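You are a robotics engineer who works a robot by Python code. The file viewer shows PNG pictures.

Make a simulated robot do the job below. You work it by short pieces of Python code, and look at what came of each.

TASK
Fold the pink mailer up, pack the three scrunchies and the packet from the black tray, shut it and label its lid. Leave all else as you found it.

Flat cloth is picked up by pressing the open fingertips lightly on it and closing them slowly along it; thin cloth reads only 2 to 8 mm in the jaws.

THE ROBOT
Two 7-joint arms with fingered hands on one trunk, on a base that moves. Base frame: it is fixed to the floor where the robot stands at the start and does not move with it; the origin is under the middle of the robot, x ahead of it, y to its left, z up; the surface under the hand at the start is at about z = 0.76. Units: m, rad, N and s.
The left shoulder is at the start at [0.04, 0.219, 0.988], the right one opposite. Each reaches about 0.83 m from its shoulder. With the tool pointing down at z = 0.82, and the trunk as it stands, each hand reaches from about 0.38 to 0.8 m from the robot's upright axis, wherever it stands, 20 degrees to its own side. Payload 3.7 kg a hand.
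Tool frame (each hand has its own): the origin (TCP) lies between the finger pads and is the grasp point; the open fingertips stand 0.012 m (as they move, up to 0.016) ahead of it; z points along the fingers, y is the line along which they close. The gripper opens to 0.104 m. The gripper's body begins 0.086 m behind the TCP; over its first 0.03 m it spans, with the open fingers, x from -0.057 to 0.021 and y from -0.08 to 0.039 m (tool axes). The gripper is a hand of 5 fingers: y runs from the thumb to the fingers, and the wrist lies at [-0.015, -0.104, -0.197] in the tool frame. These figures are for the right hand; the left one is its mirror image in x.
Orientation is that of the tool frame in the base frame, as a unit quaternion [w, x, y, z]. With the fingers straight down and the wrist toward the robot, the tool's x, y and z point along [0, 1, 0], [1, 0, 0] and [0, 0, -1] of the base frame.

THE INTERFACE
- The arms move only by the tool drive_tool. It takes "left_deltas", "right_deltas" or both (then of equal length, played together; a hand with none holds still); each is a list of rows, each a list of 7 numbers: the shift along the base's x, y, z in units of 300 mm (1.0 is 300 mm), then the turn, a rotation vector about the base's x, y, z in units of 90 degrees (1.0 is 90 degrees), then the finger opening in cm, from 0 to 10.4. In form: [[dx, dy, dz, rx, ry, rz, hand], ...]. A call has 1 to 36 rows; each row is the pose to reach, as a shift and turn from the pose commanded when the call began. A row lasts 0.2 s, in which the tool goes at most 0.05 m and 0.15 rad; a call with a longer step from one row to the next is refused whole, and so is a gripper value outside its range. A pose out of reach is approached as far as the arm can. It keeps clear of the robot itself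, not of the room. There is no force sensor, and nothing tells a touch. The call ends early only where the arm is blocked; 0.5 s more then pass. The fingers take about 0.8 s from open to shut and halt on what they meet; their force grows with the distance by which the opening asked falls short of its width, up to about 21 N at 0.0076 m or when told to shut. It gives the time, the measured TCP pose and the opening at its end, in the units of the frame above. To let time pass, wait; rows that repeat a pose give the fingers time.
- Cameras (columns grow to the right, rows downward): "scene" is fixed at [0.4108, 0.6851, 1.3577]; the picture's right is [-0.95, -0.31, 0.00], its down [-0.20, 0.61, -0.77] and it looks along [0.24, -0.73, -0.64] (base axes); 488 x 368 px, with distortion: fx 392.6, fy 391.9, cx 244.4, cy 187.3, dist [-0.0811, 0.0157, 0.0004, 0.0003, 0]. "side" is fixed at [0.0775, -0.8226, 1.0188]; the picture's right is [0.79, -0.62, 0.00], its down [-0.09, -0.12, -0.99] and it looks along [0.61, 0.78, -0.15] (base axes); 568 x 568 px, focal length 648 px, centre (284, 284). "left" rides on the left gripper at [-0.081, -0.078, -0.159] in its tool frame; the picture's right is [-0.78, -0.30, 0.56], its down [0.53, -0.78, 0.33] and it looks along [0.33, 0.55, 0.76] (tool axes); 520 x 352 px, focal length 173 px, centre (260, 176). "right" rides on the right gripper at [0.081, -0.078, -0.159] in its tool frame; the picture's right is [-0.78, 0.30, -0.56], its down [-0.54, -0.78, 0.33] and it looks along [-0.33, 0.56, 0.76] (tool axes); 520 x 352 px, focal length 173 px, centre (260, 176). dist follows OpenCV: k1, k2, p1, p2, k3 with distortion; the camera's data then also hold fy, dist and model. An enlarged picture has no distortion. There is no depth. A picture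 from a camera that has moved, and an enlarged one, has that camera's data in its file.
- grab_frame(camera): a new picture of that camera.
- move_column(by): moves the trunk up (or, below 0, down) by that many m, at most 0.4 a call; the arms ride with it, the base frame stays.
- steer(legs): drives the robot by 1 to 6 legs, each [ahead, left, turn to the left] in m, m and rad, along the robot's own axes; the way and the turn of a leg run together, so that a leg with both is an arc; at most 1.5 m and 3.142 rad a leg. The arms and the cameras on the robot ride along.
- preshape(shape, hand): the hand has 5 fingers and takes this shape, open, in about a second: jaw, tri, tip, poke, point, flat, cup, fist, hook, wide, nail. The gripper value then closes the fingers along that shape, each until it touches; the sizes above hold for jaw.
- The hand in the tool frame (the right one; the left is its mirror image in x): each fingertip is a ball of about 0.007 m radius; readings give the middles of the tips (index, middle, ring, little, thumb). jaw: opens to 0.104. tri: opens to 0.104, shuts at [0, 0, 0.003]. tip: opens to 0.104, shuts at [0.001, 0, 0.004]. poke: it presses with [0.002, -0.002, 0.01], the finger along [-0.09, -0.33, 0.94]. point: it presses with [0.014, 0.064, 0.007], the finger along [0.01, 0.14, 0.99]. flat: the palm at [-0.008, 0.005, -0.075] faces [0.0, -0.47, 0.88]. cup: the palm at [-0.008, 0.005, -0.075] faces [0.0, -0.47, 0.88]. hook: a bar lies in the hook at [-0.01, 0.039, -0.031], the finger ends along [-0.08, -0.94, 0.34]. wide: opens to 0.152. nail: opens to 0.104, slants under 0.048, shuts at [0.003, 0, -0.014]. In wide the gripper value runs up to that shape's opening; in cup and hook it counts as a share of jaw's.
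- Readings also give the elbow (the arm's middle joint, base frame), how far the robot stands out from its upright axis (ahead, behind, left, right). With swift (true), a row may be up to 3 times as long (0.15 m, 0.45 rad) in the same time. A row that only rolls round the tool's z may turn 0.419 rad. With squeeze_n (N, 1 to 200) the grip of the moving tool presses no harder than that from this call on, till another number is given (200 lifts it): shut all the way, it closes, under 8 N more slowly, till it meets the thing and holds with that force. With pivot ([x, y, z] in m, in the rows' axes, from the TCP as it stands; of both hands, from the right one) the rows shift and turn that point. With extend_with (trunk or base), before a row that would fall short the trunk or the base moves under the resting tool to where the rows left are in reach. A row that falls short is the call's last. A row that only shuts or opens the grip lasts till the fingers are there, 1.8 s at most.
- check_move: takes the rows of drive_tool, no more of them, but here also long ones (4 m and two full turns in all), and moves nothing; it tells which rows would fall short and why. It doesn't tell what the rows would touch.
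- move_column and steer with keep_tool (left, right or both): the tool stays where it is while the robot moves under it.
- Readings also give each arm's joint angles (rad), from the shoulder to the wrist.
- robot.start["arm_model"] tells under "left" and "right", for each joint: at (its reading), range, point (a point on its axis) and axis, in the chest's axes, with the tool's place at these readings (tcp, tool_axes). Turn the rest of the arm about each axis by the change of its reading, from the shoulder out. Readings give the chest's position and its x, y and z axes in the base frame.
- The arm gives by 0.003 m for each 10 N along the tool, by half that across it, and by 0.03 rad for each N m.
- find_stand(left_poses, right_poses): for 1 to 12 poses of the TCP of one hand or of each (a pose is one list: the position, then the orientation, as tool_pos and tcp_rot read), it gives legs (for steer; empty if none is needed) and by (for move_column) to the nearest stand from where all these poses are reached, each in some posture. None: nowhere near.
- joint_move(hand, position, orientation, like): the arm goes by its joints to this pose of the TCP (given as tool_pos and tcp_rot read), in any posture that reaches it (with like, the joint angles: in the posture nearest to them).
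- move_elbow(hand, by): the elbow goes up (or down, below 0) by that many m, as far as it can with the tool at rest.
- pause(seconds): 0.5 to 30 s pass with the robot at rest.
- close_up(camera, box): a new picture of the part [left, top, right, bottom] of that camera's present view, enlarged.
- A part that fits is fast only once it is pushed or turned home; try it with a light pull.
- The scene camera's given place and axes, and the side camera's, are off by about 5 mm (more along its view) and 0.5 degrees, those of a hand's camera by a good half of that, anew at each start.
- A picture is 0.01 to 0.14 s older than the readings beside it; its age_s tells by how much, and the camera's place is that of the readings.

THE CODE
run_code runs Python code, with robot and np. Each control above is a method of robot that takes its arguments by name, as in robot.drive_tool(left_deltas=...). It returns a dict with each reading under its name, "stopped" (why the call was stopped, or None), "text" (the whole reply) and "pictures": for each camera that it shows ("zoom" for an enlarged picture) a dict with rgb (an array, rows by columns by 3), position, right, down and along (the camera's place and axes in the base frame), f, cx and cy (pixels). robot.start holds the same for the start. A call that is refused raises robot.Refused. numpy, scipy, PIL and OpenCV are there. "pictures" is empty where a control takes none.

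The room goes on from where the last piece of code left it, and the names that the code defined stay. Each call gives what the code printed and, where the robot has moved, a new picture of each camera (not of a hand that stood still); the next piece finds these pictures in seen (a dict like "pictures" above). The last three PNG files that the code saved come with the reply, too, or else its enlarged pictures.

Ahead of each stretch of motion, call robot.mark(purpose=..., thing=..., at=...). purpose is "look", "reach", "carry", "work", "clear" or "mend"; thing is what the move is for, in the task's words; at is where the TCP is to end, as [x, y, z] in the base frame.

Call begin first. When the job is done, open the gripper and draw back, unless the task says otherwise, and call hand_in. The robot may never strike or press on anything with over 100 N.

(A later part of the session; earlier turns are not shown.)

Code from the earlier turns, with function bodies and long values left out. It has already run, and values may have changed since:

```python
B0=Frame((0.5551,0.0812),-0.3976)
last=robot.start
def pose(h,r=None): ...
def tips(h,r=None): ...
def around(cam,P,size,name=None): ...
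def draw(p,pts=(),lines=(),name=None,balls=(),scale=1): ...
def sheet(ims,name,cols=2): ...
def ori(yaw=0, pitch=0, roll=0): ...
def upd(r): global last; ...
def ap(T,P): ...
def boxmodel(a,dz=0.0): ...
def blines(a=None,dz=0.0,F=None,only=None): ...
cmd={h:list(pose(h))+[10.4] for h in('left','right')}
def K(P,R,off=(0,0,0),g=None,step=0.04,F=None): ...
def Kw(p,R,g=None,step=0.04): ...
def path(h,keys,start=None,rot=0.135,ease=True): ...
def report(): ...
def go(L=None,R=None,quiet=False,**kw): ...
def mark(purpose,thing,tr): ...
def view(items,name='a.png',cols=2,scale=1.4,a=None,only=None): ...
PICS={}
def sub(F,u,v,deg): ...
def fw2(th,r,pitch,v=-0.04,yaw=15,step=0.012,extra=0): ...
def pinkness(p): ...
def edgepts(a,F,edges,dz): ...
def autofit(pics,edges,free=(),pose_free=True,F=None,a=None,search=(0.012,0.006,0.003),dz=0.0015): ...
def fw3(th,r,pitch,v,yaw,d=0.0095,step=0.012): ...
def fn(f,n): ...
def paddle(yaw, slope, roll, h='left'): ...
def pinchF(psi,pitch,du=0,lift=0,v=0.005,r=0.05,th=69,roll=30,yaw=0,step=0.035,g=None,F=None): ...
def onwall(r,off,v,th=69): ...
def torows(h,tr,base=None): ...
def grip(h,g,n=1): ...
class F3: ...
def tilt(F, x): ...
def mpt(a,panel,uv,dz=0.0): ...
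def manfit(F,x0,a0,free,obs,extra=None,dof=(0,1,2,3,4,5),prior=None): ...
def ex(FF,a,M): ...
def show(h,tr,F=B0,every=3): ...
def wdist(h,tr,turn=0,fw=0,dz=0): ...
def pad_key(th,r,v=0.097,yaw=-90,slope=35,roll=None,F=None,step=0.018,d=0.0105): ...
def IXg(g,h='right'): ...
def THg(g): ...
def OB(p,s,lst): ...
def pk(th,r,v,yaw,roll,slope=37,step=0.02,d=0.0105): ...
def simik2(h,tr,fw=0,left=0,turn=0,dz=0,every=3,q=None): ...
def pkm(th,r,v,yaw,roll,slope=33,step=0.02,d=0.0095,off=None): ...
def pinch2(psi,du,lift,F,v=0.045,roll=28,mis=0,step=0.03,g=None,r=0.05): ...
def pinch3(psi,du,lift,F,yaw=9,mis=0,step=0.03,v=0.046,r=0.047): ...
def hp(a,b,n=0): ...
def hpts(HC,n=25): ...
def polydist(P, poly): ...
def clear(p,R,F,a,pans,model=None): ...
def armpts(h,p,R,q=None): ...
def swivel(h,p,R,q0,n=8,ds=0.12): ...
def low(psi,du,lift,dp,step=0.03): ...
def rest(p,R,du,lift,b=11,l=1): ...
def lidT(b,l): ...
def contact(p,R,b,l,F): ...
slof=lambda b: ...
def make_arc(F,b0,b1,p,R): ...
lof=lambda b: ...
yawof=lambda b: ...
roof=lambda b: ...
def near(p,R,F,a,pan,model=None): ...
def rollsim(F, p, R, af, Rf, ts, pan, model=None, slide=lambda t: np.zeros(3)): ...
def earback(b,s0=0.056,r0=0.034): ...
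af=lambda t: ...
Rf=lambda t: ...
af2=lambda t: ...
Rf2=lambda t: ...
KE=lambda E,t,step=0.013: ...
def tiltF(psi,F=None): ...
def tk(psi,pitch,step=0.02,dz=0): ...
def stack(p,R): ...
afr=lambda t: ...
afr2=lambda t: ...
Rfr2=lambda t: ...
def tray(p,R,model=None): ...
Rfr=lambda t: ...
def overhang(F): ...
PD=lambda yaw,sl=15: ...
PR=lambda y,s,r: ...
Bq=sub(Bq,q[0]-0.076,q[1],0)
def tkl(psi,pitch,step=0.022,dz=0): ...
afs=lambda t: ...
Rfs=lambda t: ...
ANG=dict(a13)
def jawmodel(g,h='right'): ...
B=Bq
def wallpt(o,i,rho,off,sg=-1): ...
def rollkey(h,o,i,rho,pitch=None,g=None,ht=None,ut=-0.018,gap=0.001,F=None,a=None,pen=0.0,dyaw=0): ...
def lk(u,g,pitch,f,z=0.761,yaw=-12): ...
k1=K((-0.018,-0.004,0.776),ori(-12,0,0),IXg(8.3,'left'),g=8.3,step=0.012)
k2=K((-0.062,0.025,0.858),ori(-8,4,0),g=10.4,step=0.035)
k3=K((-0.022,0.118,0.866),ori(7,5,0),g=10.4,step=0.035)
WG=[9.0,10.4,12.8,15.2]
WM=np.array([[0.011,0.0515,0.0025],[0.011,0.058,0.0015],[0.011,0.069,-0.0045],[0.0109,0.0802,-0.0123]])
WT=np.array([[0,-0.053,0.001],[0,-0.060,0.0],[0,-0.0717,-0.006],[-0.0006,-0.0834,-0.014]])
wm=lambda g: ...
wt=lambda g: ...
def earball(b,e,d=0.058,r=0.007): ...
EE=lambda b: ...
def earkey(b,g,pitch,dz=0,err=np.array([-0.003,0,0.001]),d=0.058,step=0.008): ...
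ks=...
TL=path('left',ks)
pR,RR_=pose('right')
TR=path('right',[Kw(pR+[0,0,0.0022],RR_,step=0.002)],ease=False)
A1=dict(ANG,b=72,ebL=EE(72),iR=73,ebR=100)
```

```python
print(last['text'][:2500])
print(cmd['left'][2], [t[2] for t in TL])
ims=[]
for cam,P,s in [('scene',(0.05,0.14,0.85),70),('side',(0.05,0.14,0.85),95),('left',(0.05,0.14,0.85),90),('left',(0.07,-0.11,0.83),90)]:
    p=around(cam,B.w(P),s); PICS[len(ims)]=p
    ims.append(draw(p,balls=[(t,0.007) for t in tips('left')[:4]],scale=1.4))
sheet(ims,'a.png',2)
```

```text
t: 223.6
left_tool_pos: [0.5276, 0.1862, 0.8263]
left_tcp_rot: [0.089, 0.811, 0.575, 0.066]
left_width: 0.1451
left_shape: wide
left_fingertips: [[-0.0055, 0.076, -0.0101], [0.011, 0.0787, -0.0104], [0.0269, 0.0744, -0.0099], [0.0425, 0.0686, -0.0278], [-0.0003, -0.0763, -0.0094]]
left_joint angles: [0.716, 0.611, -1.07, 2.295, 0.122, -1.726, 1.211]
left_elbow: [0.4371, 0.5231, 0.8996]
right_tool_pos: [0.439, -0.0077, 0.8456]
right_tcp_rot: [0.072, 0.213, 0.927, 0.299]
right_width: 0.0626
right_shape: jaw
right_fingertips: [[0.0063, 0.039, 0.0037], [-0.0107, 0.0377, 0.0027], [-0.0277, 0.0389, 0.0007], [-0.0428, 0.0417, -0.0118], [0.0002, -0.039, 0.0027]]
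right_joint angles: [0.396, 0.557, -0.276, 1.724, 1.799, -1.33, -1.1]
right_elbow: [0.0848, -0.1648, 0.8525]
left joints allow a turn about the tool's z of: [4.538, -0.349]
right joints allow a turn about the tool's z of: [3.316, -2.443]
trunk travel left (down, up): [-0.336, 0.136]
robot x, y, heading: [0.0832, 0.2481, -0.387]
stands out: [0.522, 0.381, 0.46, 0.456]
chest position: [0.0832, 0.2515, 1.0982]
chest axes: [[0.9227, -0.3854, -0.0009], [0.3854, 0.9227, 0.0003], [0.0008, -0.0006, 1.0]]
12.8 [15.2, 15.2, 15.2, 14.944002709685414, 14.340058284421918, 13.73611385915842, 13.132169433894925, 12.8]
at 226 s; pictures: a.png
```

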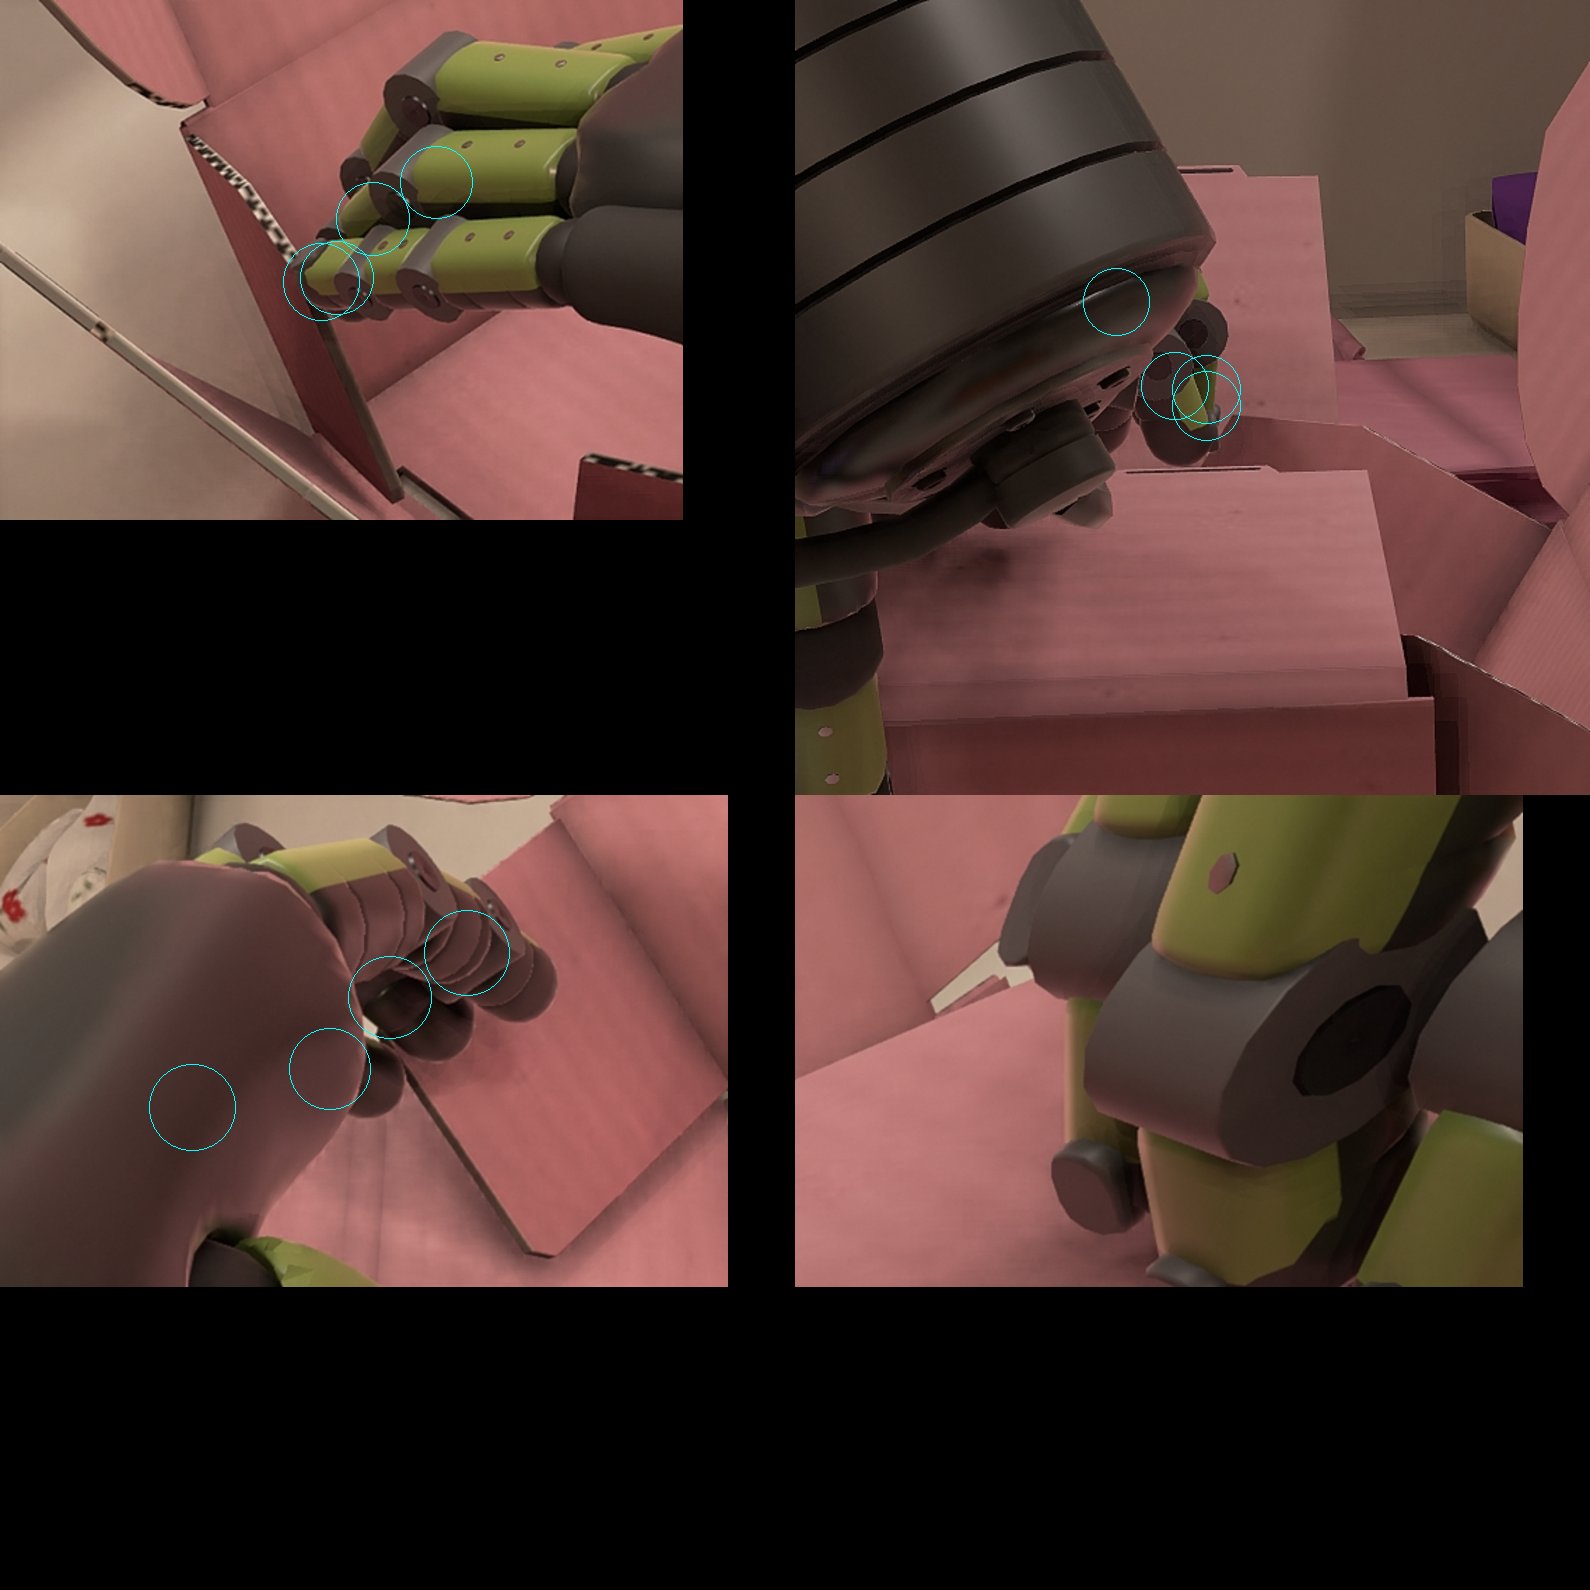

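```python
r=robot.grab_frame(camera='left'); print(r['text'][:900]); print(list(r.keys()))
r=robot.pause(seconds=0.5) if 'left_fingertips' not in r else r
upd(r); report(); print(np.array(last['left_fingertips'])); print(B.l(tips('left')))
```

```text
taken
['stopped', 'text', 'taken', 'pictures']
left tcp [-0.021   0.1111  0.8264] err mm [-0.9 -1.   0.5] rot [ 0.005  0.003 -0.009] w 0.1297 q [ 0.72  0.61 -1.07  2.3   0.12 -1.73  1.21] elb [-0.25  0.38  0.9 ]
right tcp [-0.017  -0.1021  0.8457] err mm [ 1.5 -1.   1.7] rot [ 0.004  0.002 -0.004] w 0.0628 q [ 0.4   0.56 -0.27  1.72  1.8  -1.33 -1.1 ] elb [-0.27 -0.4   0.85]
[[-0.0056  0.07   -0.0048]
 [ 0.0109  0.0708 -0.0041]
 [ 0.0265  0.0713 -0.0069]
 [ 0.0425  0.0686 -0.0271]
 [ 0.0004 -0.0691 -0.0033]]
[[ 0.0464  0.113   0.8467]
 [ 0.0454  0.1296  0.8462]
 [ 0.0435  0.145   0.8491]
 [ 0.0346  0.16    0.8683]
 [-0.0887  0.1039  0.8142]]
at 226 s; pictures: scene, left, side
```

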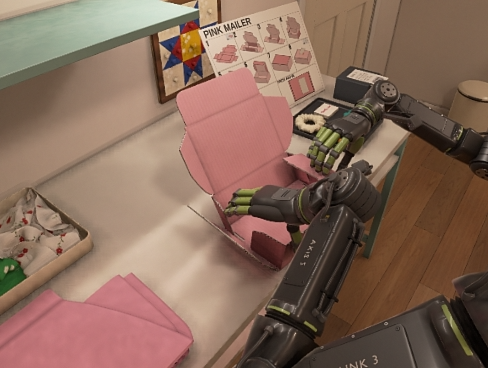

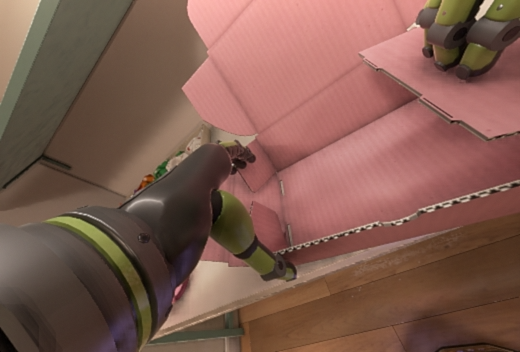

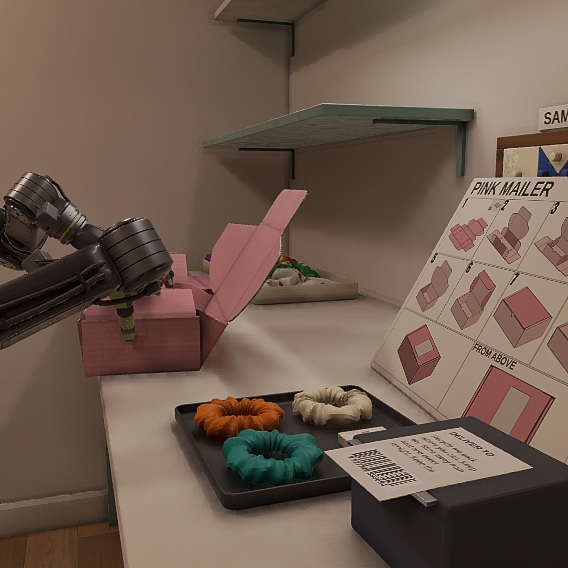

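```python
ANG.update(iR=73,f=87,ebR=108)
view([('scene',(0.0,0.125,0.80),130),('side',(0.0,-0.12,0.80),170),('left',(0.02,0.12,0.80),130),('scene',(0.08,-0.08,0.81),130)],a=ANG)
```

```text
at 226 s; pictures: a.png
```

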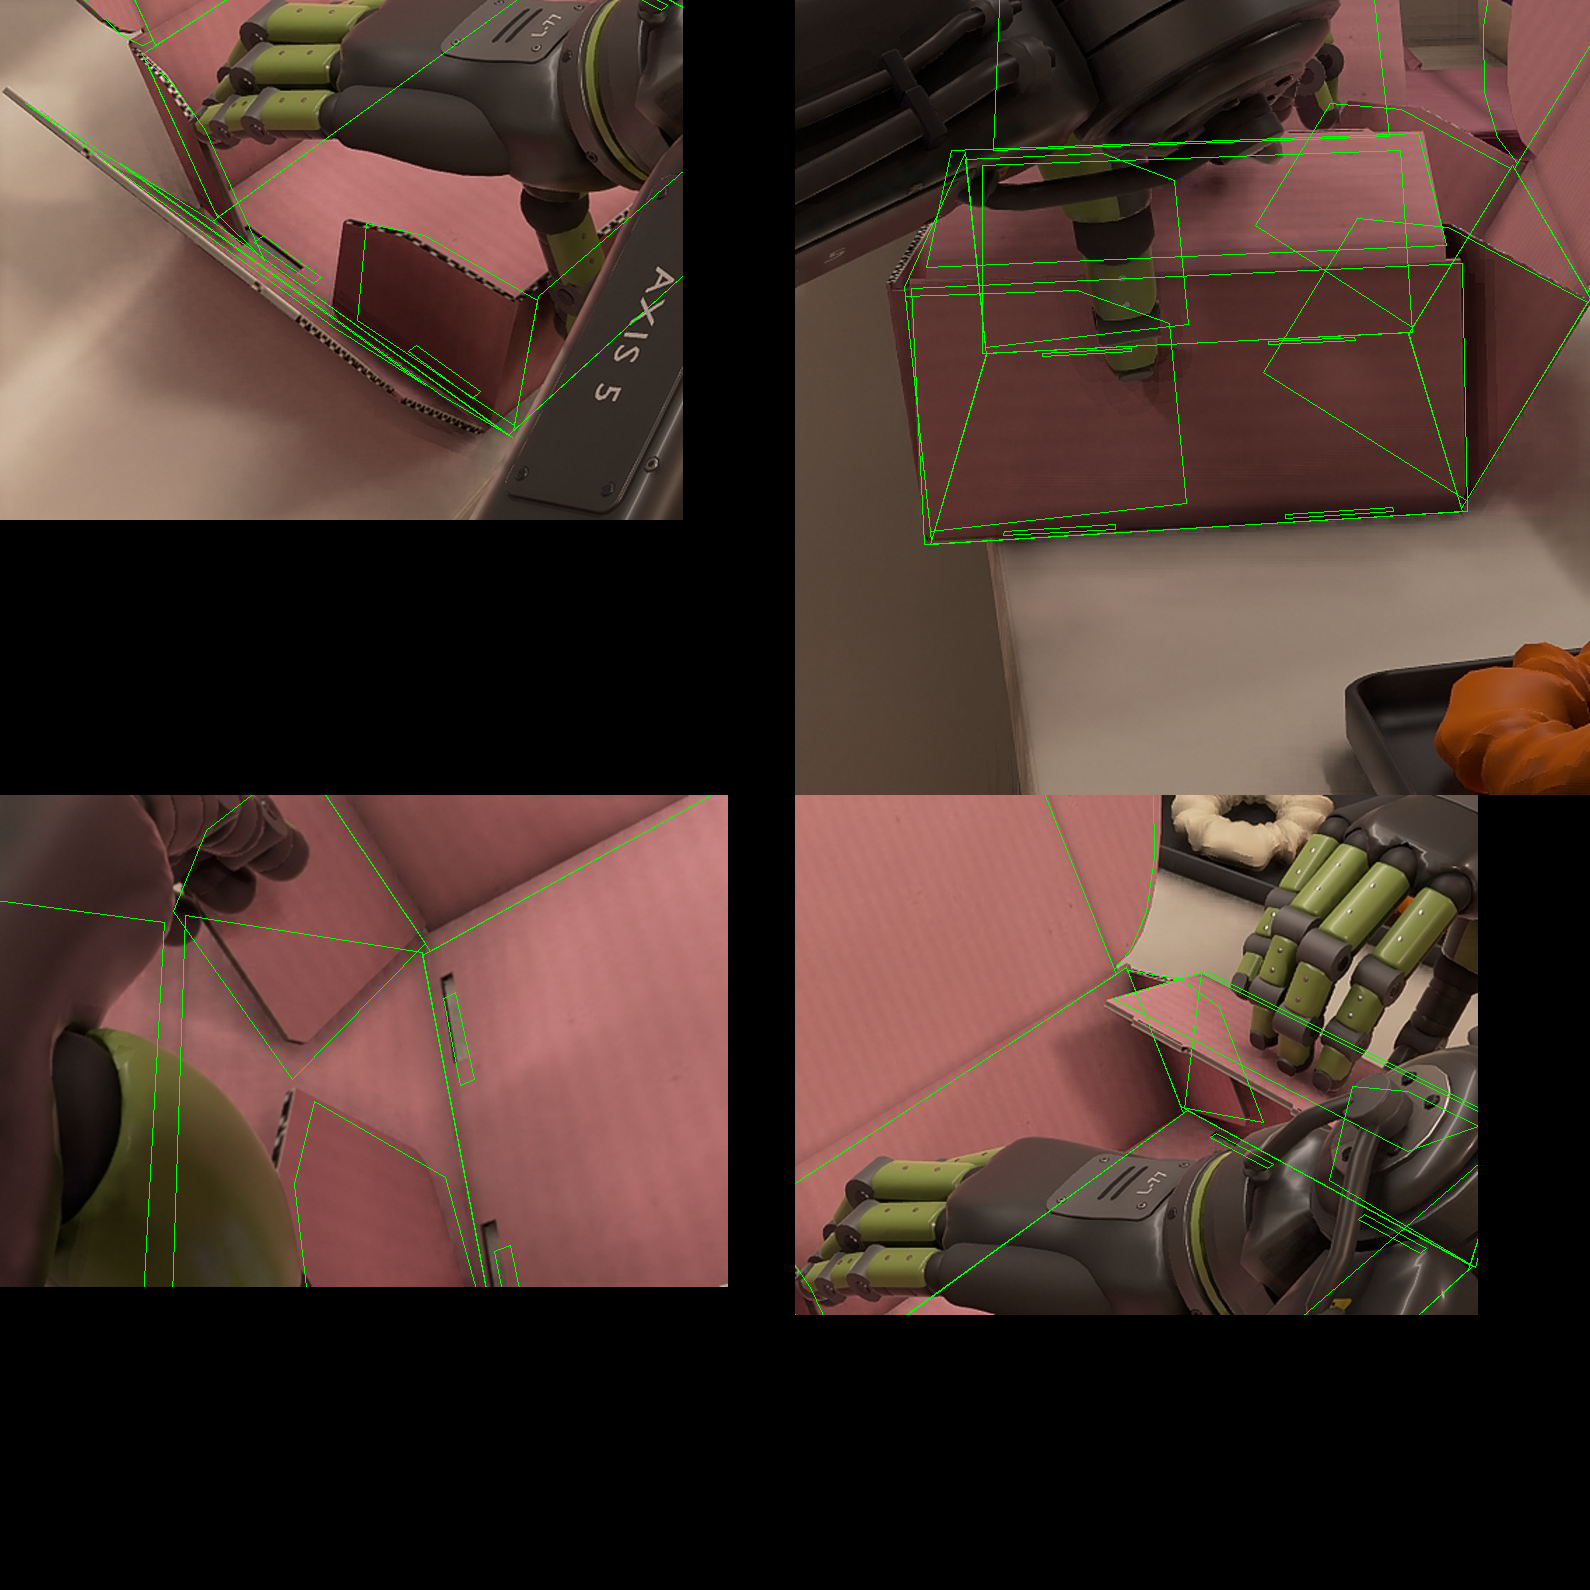

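```python
obs=OB(PICS[0],1.4,[((5,90),'iL',(0.0707,0.2735)),((485,431),'floor',(-0.0776,0.1195)),((347,221),'efL',(-0.1332,0.1887)),((521,299),'f',(-0.151,0.1165)),((133,45),'b',(0.150,0.1165))])
obs+=OB(PICS[1],1.4,[((130,544),'floor',(-0.0776,-0.1195)),((671,511),'floor',(0.0776,-0.1195)),((96,287),'f',(-0.151,-0.1165))])
obs+=OB(PICS[2],1.4,[((448,183),'floor',(0.056,0.1133)),((489,429),'floor',(-0.0245,0.1133)),((298,248),'ebL',(0.079,0.1887)),((290,295),'efL',(-0.1332,0.1887))])
obs+=OB(PICS[3],1.4,[((332,171),'b',(0.150,-0.1165)),((390,315),'floor',(0.076,-0.1165))])
x,a=manfit(Bq,np.zeros(6),ANG,['f','b','efL','ebL','oL'],obs,dof=(0,1,5))
B=tilt(Bq,x); ANG.update(a); print(B0.l(B.w([0,0,0.76])))
print(B.l(tips('left'))); print(B.l(tips('right')))
view([('scene',(0.0,0.125,0.80),130),('side',(0.0,-0.12,0.80),170),('left',(0.02,0.12,0.80),130),('right',(0.0,-0.12,0.81),250)],a=ANG)
```

```text
x [ 0.0036  0.0014  0.      0.      0.     -1.9176] {'f': 84.3, 'b': 55.8, 'efL': 83.0, 'ebL': 71.6, 'oL': 54.6} res mm [ 0.   0.   1.3  0.5  0.1 -0.8  0.1 -0.7 -0.6 -0.8 -0.1 -0.9  0.   0.4  0.3 -0.2 -0.3 -0.5 -0.1  0.   0.1  0.4 -0.9 -0.3 -0.1  0.2  0.2  1.2]
[-0.0467 -0.0248  0.76  ]
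[[ 0.039   0.113   0.8467]
 [ 0.0376  0.1295  0.8462]
 [ 0.0351  0.1449  0.8491]
 [ 0.0258  0.1596  0.8683]
 [-0.0957  0.0993  0.8142]]
[[-0.0243 -0.0706  0.8656]
 [-0.007  -0.0692  0.8664]
 [ 0.0097 -0.0715  0.8681]
 [ 0.0249 -0.0762  0.8799]
 [-0.0164 -0.1341  0.8206]]
at 226 s; pictures: a.png
```

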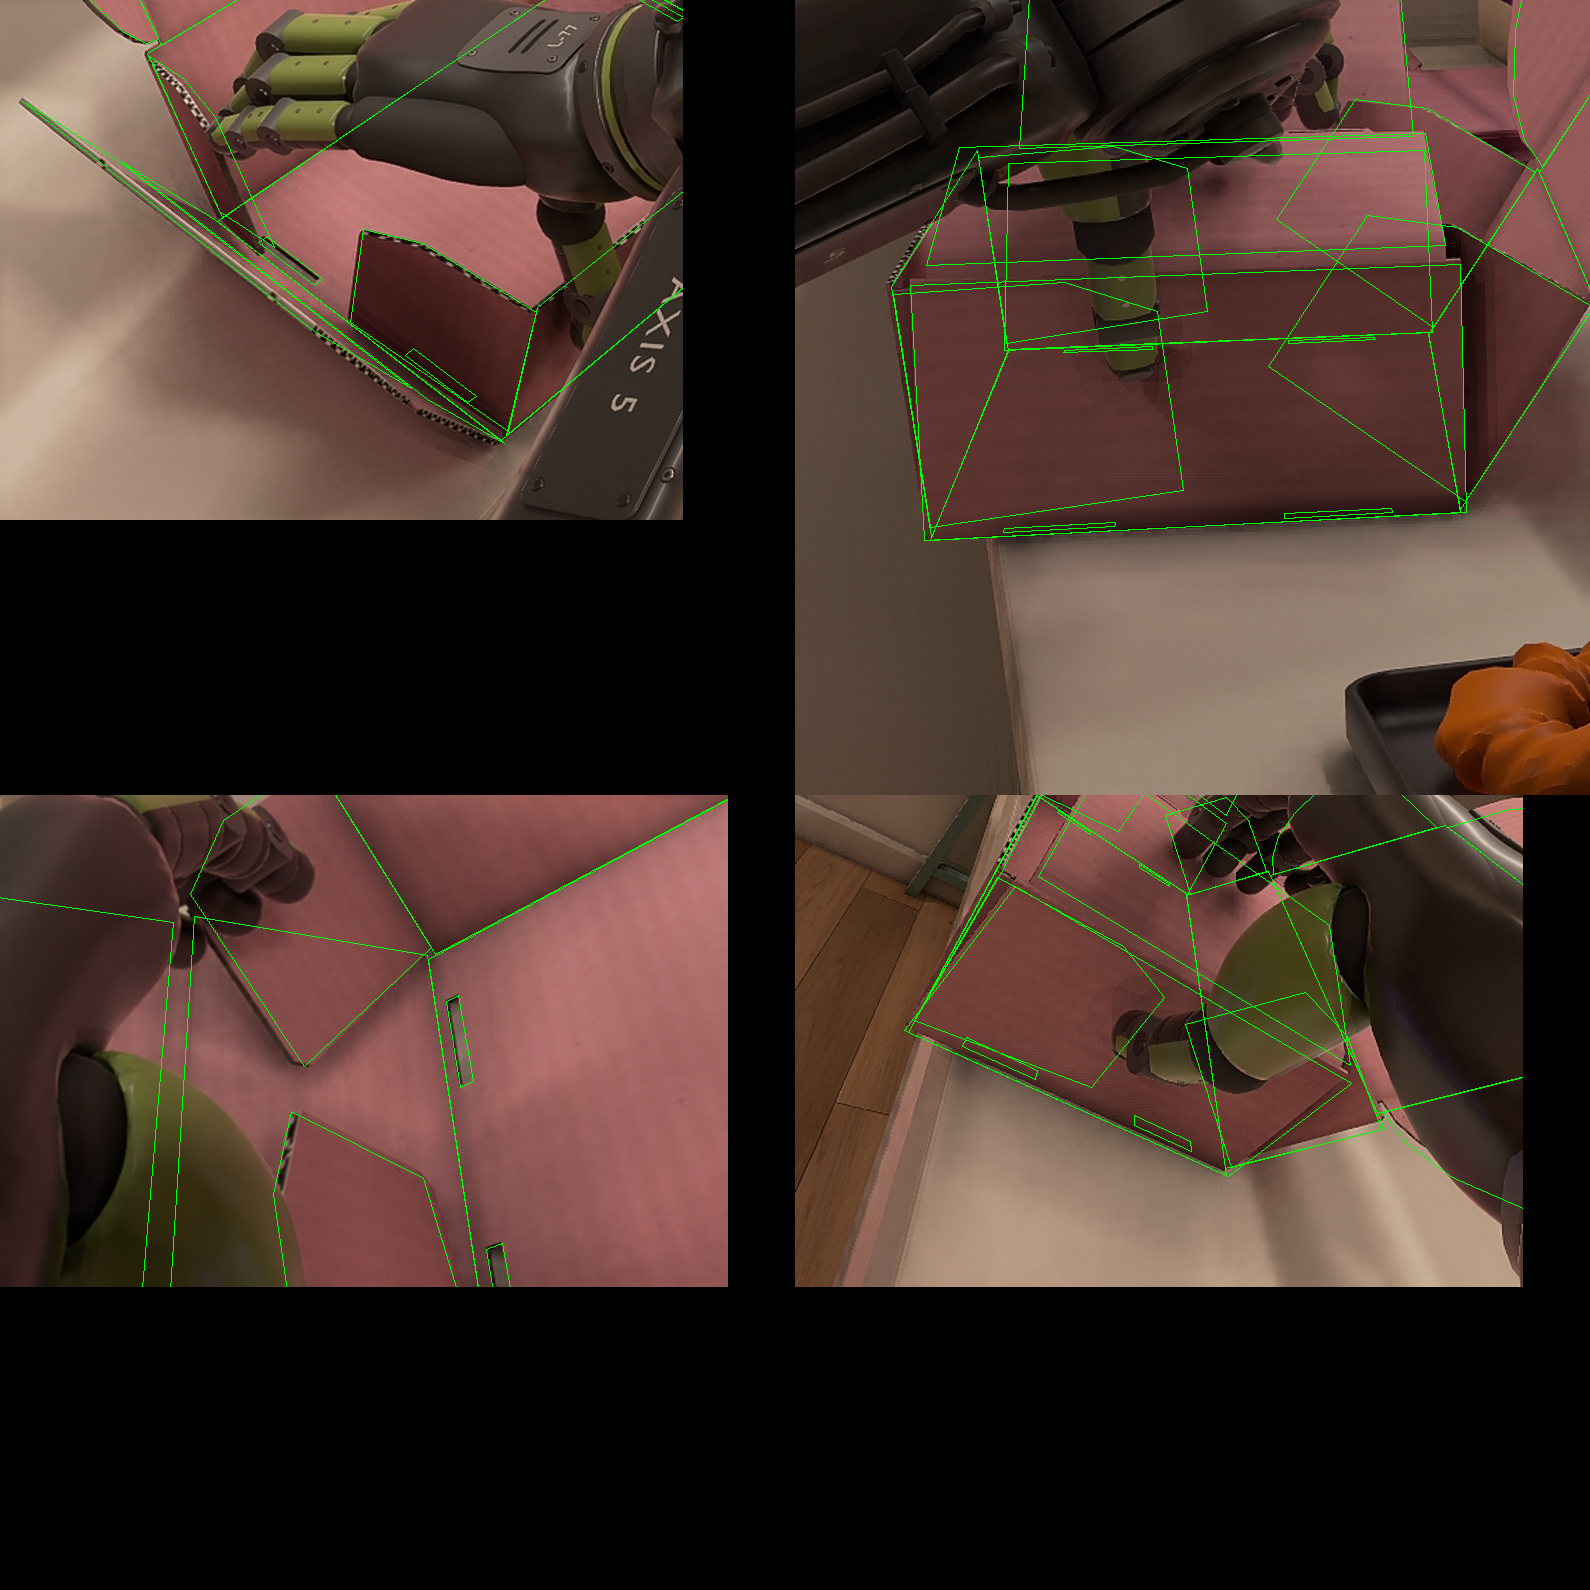

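```python
ANG.update(ebL=68,b=56)
WM[2]=[0.011,0.0703,-0.004]; WT[2]=[0,-0.0686,-0.003]; WM[1]=[0.011,0.0585,0.003]; WT[1]=[0,-0.059,0.002]; WM[0]=[0.011,0.0515,0.004]; WT[0]=[0,-0.0525,0.0025]
EE=lambda b:np.interp(b,[56,63,70,80,88,92],[68,71,74.8,81.6,87.2,88.5])
er=np.array([-0.001,-0.001,0.0005])
k0=K((0.047,0.133,0.864),ori(8,9,0),wm(15.2),g=15.2,step=0.015); k0['gs']=1.3
k1=earkey(56,15.2,5,dz=0.005,err=er,d=0.060,step=0.012)
TL=path('left',[k0,k1]); print(len(TL))
mark('mend','left back ear of the pink mailer',TL)
go(L=TL)
print(np.array(last['left_fingertips'])); print(B.l(tips('left')))
ims=[]
for cam,P,s in [('scene',(0.05,0.14,0.85),90),('side',(0.05,0.14,0.85),95),('left',(0.05,0.14,0.84),110),('left',(-0.07,0.1,0.83),150)]:
    p=around(cam,B.w(P),s); PICS[len(ims)]=p
    ims.append(draw(p,lines=blines(ANG,only=['ebL','f','efL']),balls=[(t,0.007) for t in tips('left')],scale=1.4))
sheet(ims,'a.png',2)
```

```text
56 15.2 ball [0.0662 0.1402 0.8568] thumb [-0.0943  0.1089  0.8442]
4
  >> left joints allow a turn about the tool's z of: [4.189, -0.349]
left tcp [-0.0115  0.1196  0.8397] err mm [-1.8 -1.2  2.7] rot [ 0.001  0.001 -0.007] w 0.151 q [ 0.78  0.61 -0.95  2.2   0.38 -1.72  1.1 ] elb [-0.25  0.37  0.92]
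right tcp [-0.0171 -0.104   0.846 ] err mm [ 1.4 -0.7  2. ] rot [ 0.004  0.002 -0.004] w 0.0627 q [ 0.4   0.56 -0.27  1.73  1.8  -1.33 -1.1 ] elb [-0.26 -0.41  0.86]
[[-0.0058  0.0831 -0.0145]
 [ 0.0113  0.0824 -0.0124]
 [ 0.0269  0.083  -0.0164]
 [ 0.0463  0.0782 -0.0377]
 [-0.0001 -0.0836 -0.0159]]
[[ 0.0702  0.1232  0.8613]
 [ 0.0677  0.1401  0.8592]
 [ 0.0662  0.1556  0.8632]
 [ 0.0574  0.1741  0.8841]
 [-0.0956  0.1098  0.8484]]
at 228 s; pictures: scene, left, side, a.png
```

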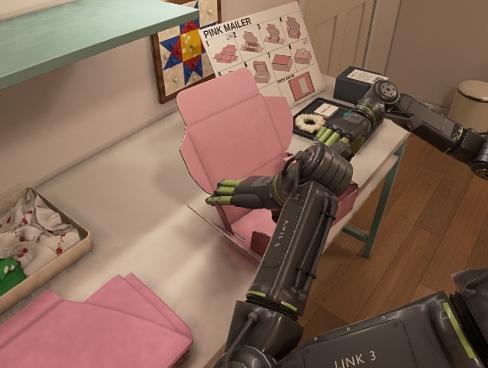

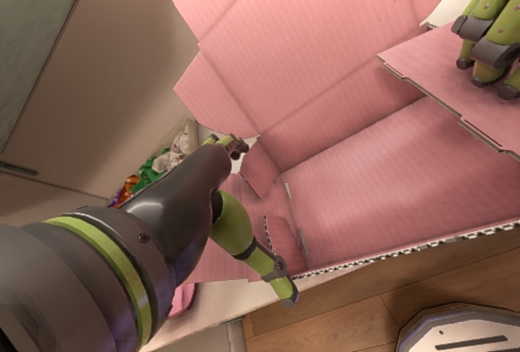

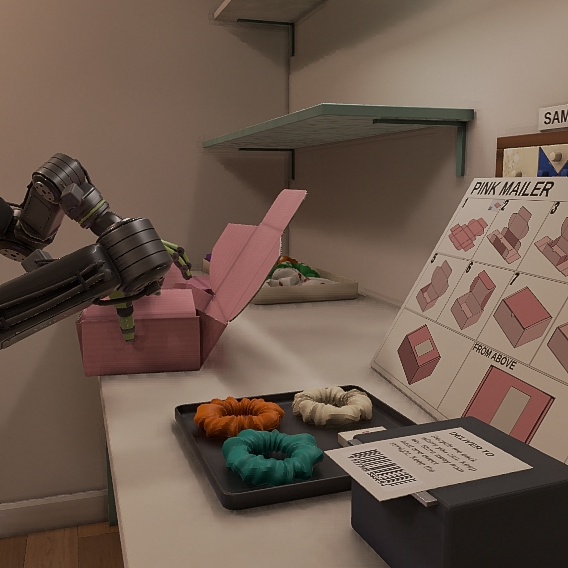

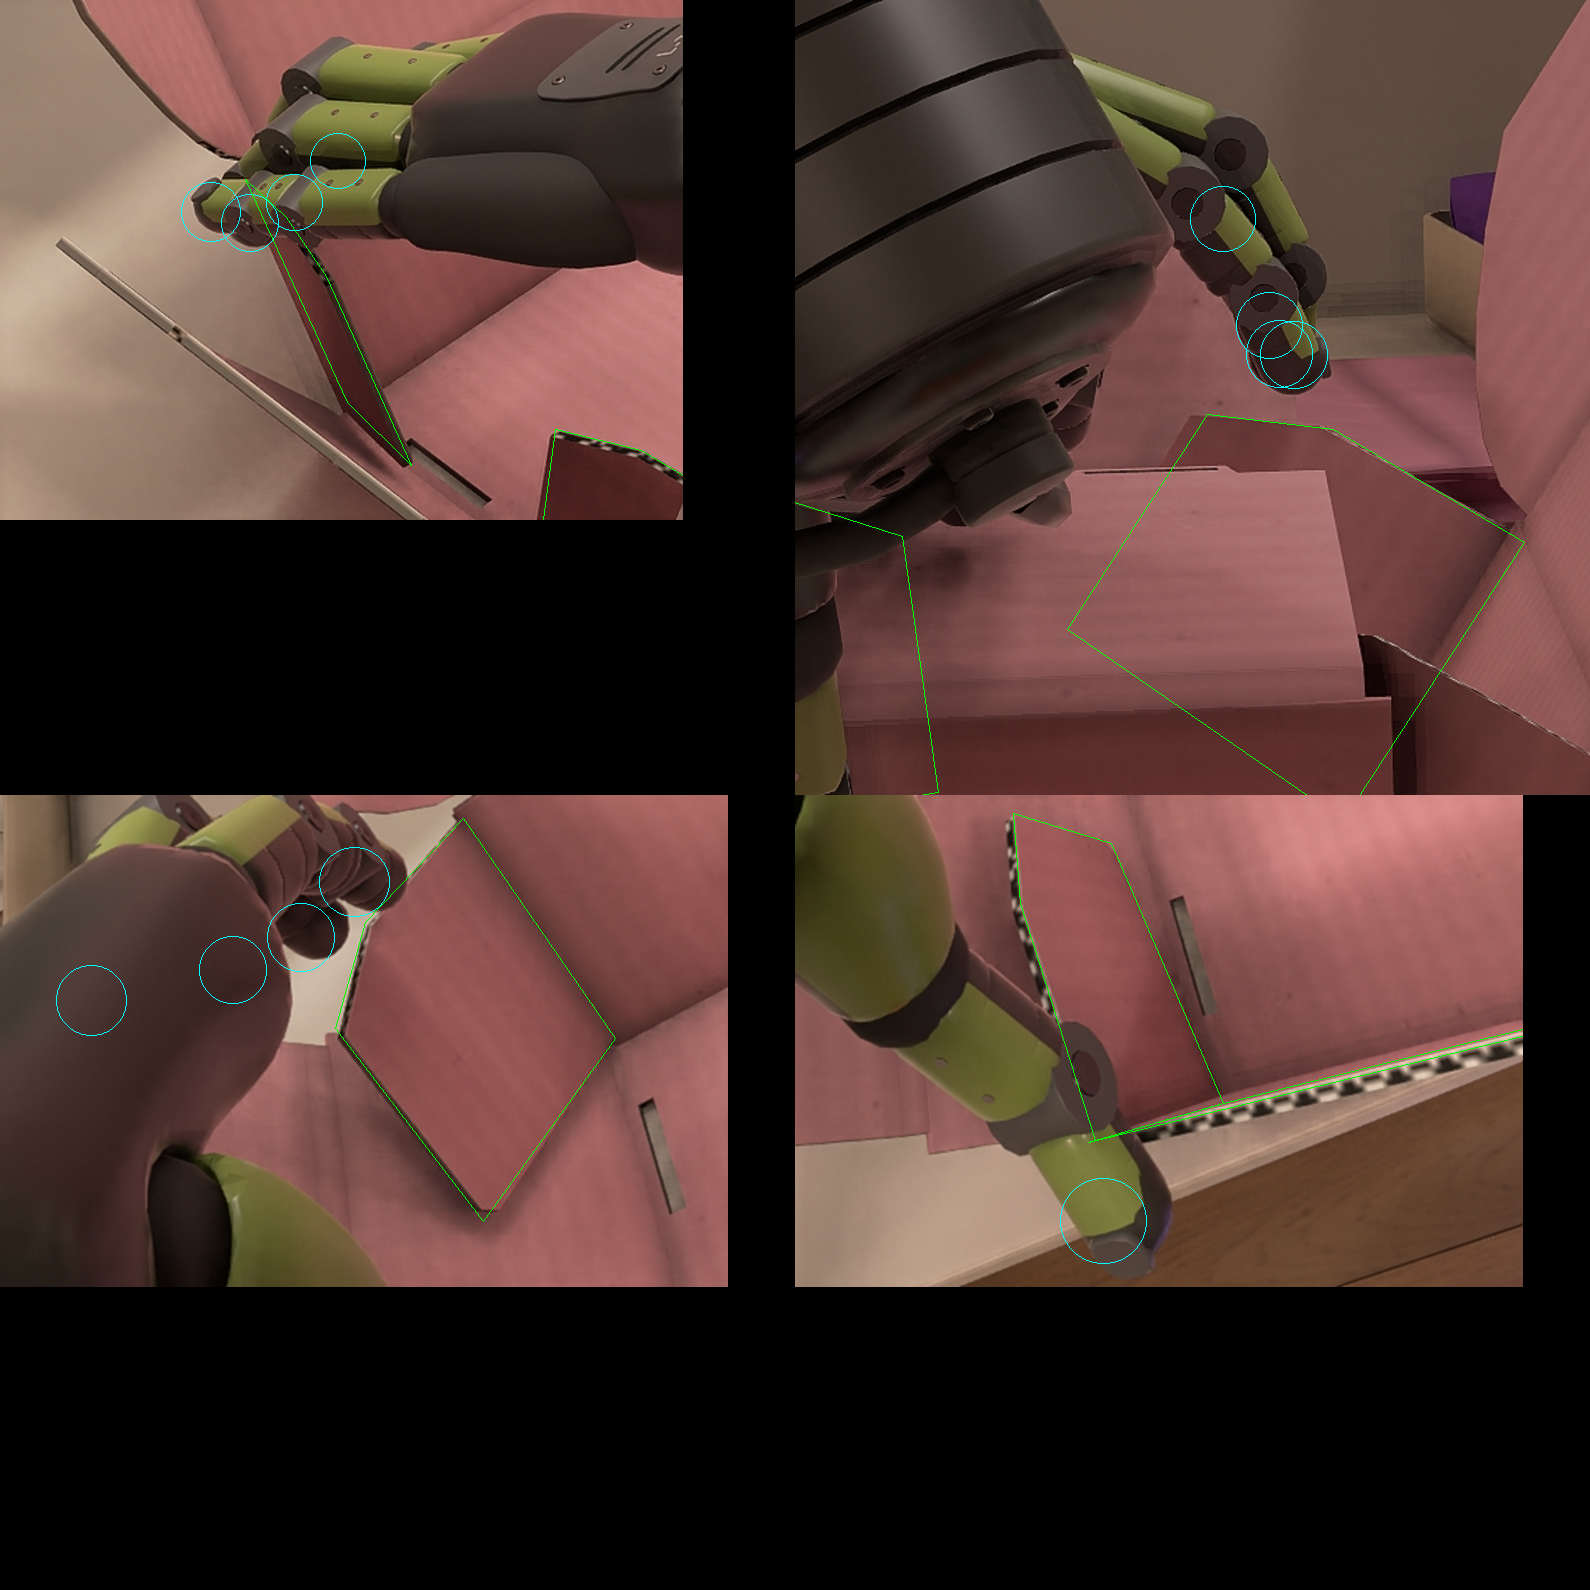

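```python
WM[3]=[0.011,0.0815,-0.0124]
er=np.array([0.0,-0.0005,0.0015])
def earkey(b,g,pitch,deep=0.0015,err=er,d=0.060,step=0.006,yaw=7):
    P=earball(b,EE(b),d,r=0.0062-deep); R=ori(yaw,pitch,0)
    k=K(P-err,R,wm(g),g=g,step=step); k['gs']=0.6
    print(b,g,'ball',np.round(P,4),'thumb',np.round(P+R@(wt(g)-wm(g)),4)); return k
ks=[earkey(56,15.2,6),earkey(61,15.2,8),earkey(67,15.2,11),earkey(74,15.2,14),earkey(81,15.2,16),earkey(87,15.2,18)]
TL=path('left',ks); print(len(TL))
mark('work','back wall of the pink mailer, by its left ear',TL)
go(L=TL)
print(np.array(last['left_fingertips'])); print(B.l(tips('left'))); print(B.l(tips('right')))
A1=dict(ANG,b=87,ebL=EE(87),ebR=90,f=82)
view([('scene',(0.03,0.12,0.83),130),('side',(0.02,-0.1,0.84),260),('left',(0.0,0.12,0.82),180),('left',(0,0.0,0.80),400)],a=A1)
```

```text
56 15.2 ball [0.0659 0.1398 0.8495] thumb [-0.0956  0.1083  0.8339]
61 15.2 ball [0.0575 0.1376 0.8487] thumb [-0.1034  0.1062  0.8273]
67 15.2 ball [0.0476 0.1345 0.8467] thumb [-0.112   0.1032  0.8168]
74 15.2 ball [0.0362 0.1299 0.8429] thumb [-0.1215  0.0989  0.8046]
81 15.2 ball [0.0257 0.1248 0.8376] thumb [-0.1306  0.0939  0.7937]
87 15.2 ball [0.0176 0.1203 0.832 ] thumb [-0.1371  0.0896  0.7825]
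12
  >> left joints allow a turn about the tool's z of: [5.411, -1.047]
left tcp [-0.054   0.1     0.7946] err mm [ 0.2 -0.9  1.1] rot [ 0.002  0.006 -0.008] w 0.1511 q [ 0.58  0.64 -1.18  2.34 -0.14 -1.64  1.27] elb [-0.29  0.37  0.88]
right tcp [-0.0174 -0.104   0.8459] err mm [ 1.2 -0.7  1.9] rot [ 0.004  0.002 -0.002] w 0.0627 q [ 0.4   0.56 -0.27  1.72  1.8  -1.33 -1.1 ] elb [-0.26 -0.41  0.85]
[[-0.0058  0.0831 -0.0145]
 [ 0.0113  0.0824 -0.0124]
 [ 0.0269  0.083  -0.0164]
 [ 0.0463  0.0782 -0.0377]
 [ 0.0002 -0.0844 -0.0154]]
[[ 0.021   0.1027  0.8337]
 [ 0.019   0.1197  0.8315]
 [ 0.0166  0.1351  0.8355]
 [ 0.0034  0.1531  0.8544]
 [-0.1385  0.0906  0.7836]]
[[-0.0247 -0.0704  0.8658]
 [-0.0066 -0.0693  0.8658]
 [ 0.0093 -0.0713  0.8683]
 [ 0.0245 -0.076   0.8802]
 [-0.0166 -0.134   0.8208]]
at 230 s; pictures: scene, left, side, a.png
```

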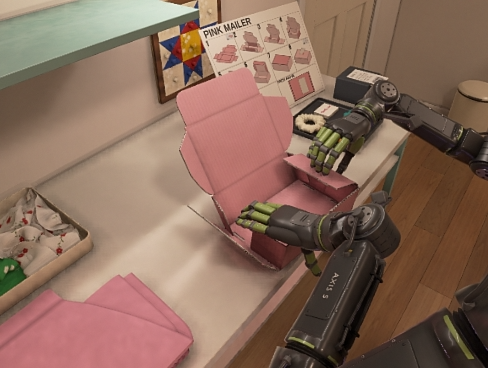

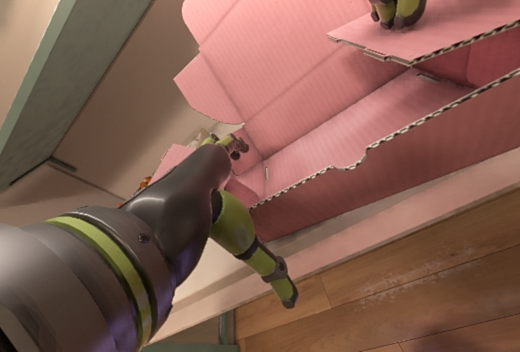

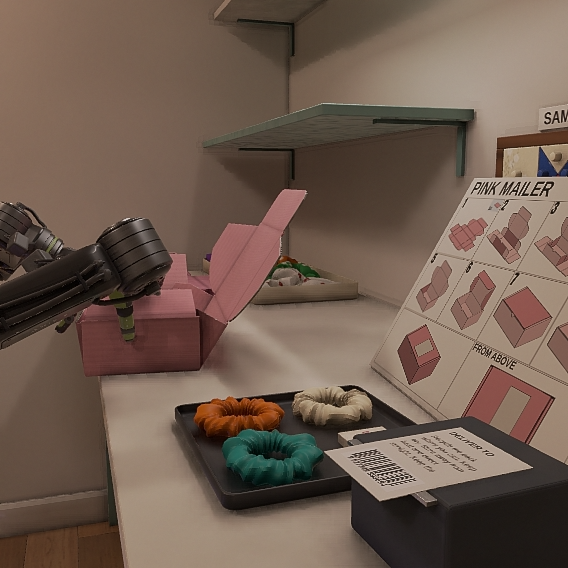

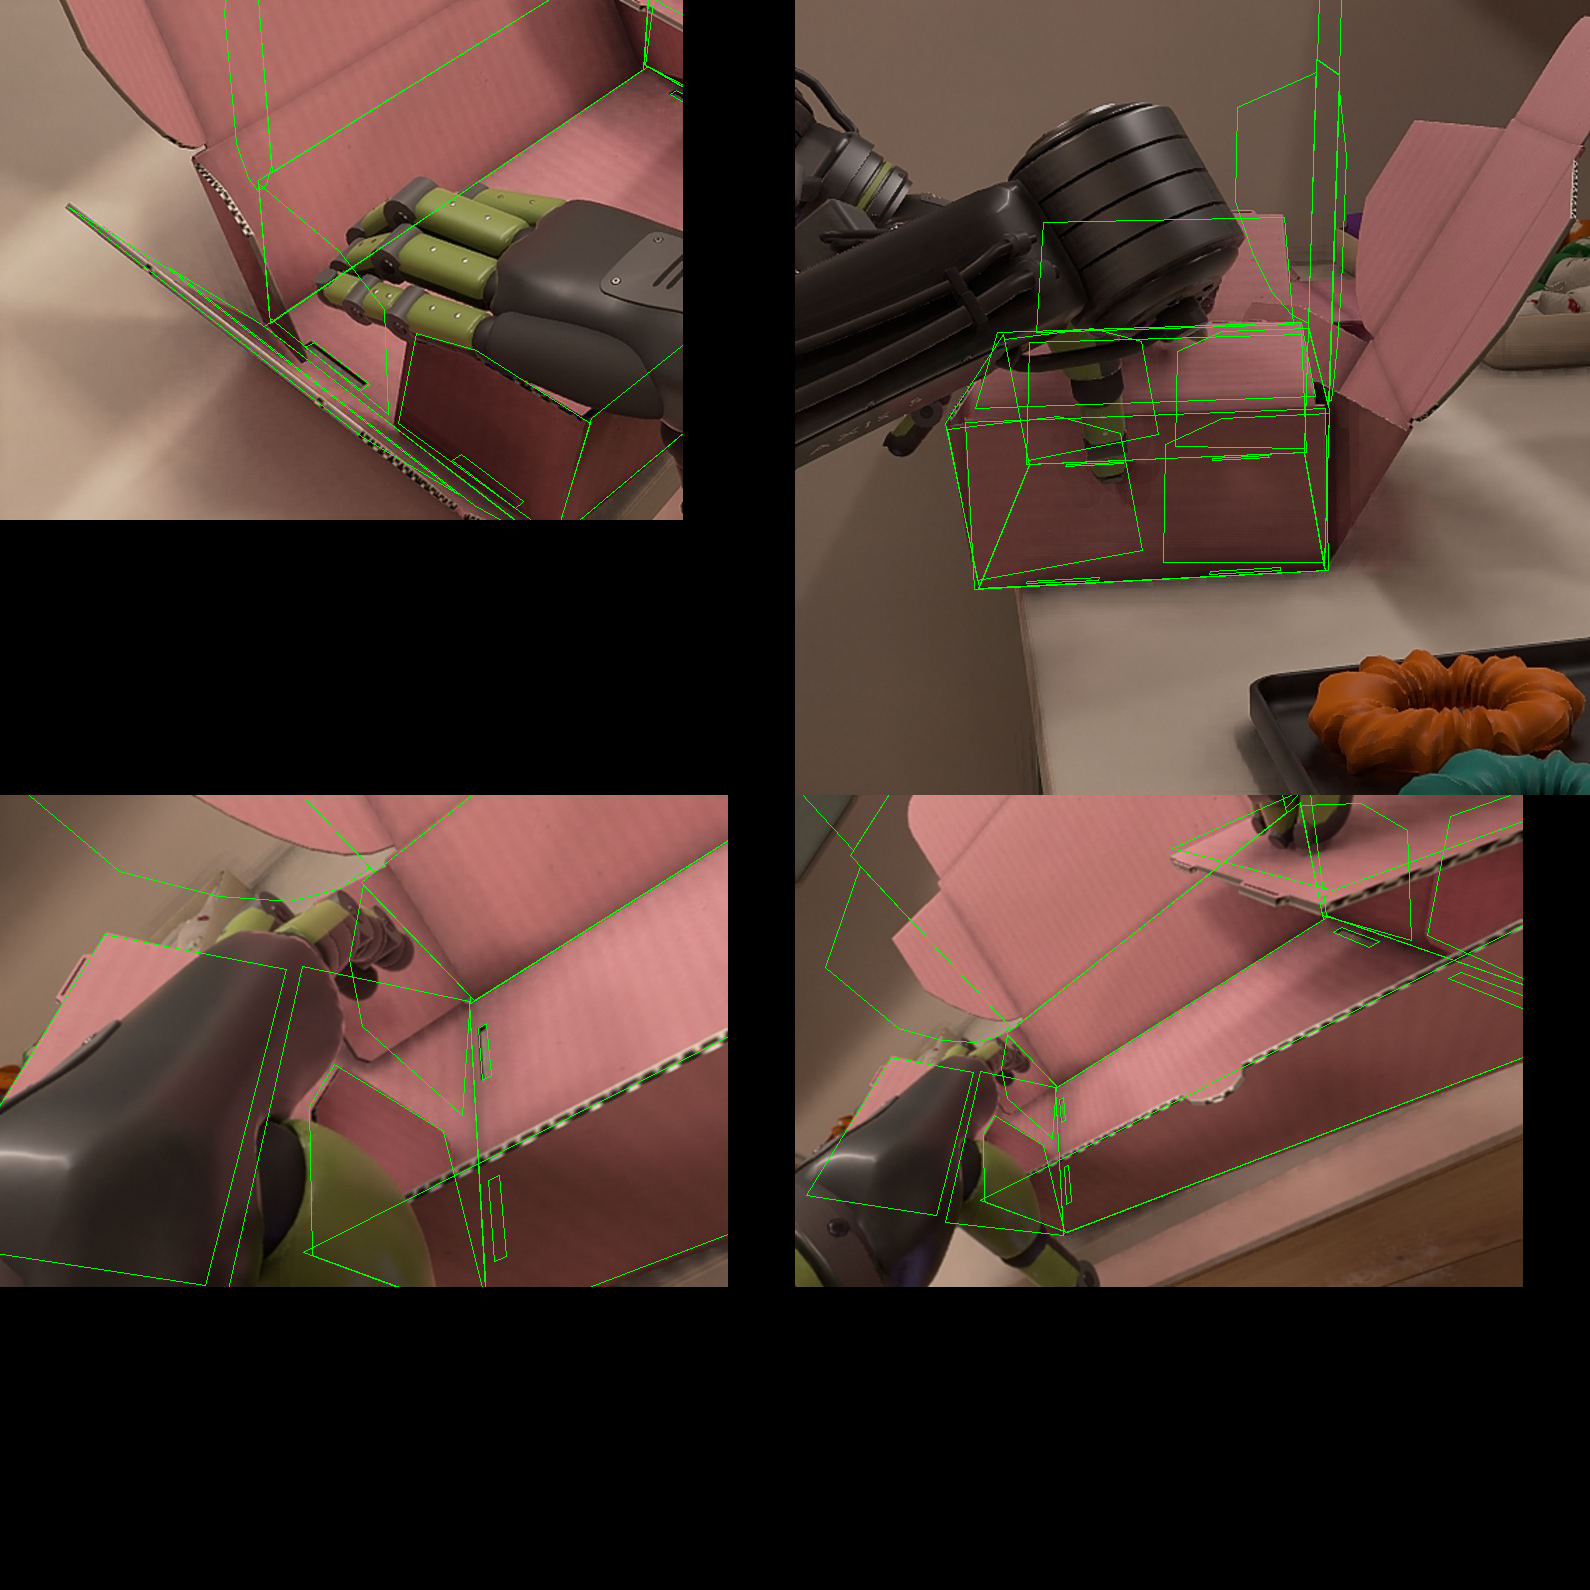

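```python
ANG.update(f=82,ebL=68.5)
er=np.array([-0.001,-0.001-0.002,0.002])
P0=earball(56,68.5,0.056,r=0.0065); print(P0)
def lkey(P,pitch,g=15.2,step=0.02,yaw=7):
    R=ori(yaw,pitch,0); k=K(np.array(P)-er,R,wm(g),g=g,step=step); k['gs']=0.6
    print('ball',np.round(P,4),'thumb',np.round(P+R@(wt(g)-wm(g)),4)); return k
ks=[lkey([0.030,0.126,0.856],11),lkey([0.055,0.135,0.865],5),lkey(P0+[0,0,0.008],2.5,step=0.01),lkey(P0+[-0.0005,0,-0.003],2.5,step=0.005)]
TL=path('left',ks); print(len(TL))
mark('mend','left back ear of the pink mailer',TL)
go(L=TL)
print(np.array(last['left_fingertips'])); print(B.l(tips('left')))
ims=[]
for cam,P,s in [('scene',(0.05,0.14,0.85),90),('side',(0.05,0.14,0.85),95),('left',(0.06,0.14,0.845),70),('left',(0.0,0.05,0.83),300)]:
    p=around(cam,B.w(P),s); PICS[len(ims)]=p
    ims.append(draw(p,lines=blines(ANG,only=['ebL','f','efL','b']),balls=[(t,0.0065) for t in tips('left')[:3]],scale=1.4))
sheet(ims,'a.png',2)
```

```text
[0.0702 0.1381 0.851 ]
ball [0.03  0.126 0.856] thumb [-0.1296  0.0947  0.8261]
ball [0.055 0.135 0.865] thumb [-0.1068  0.1034  0.8522]
ball [0.0702 0.1381 0.859 ] thumb [-0.092   0.1065  0.8534]
ball [0.0697 0.1381 0.848 ] thumb [-0.0925  0.1065  0.8424]
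7
  >> left joints allow a turn about the tool's z of: [4.189, -0.349]
left tcp [-0.0082  0.1205  0.8323] err mm [0.1 0.2 2.2] rot [ 0.    -0.007 -0.006] w 0.1512 q [ 0.78  0.59 -0.94  2.16  0.4  -1.72  1.08] elb [-0.25  0.36  0.92]
right tcp [-0.0175 -0.1041  0.8458] err mm [ 1.  -0.8  1.8] rot [0.003 0.003 0.001] w 0.0627 q [ 0.4   0.56 -0.27  1.72  1.8  -1.33 -1.1 ] elb [-0.26 -0.41  0.85]
[[-0.0058  0.0831 -0.0145]
 [ 0.0124  0.085  -0.0131]
 [ 0.0269  0.083  -0.0164]
 [ 0.0463  0.0782 -0.0377]
 [ 0.0002 -0.0844 -0.0154]]
[[ 0.0742  0.1244  0.851 ]
 [ 0.074   0.1427  0.8497]
 [ 0.0702  0.1568  0.8528]
 [ 0.0621  0.1754  0.8739]
 [-0.0927  0.1109  0.8434]]
at 232 s; pictures: scene, left, side, a.png
```

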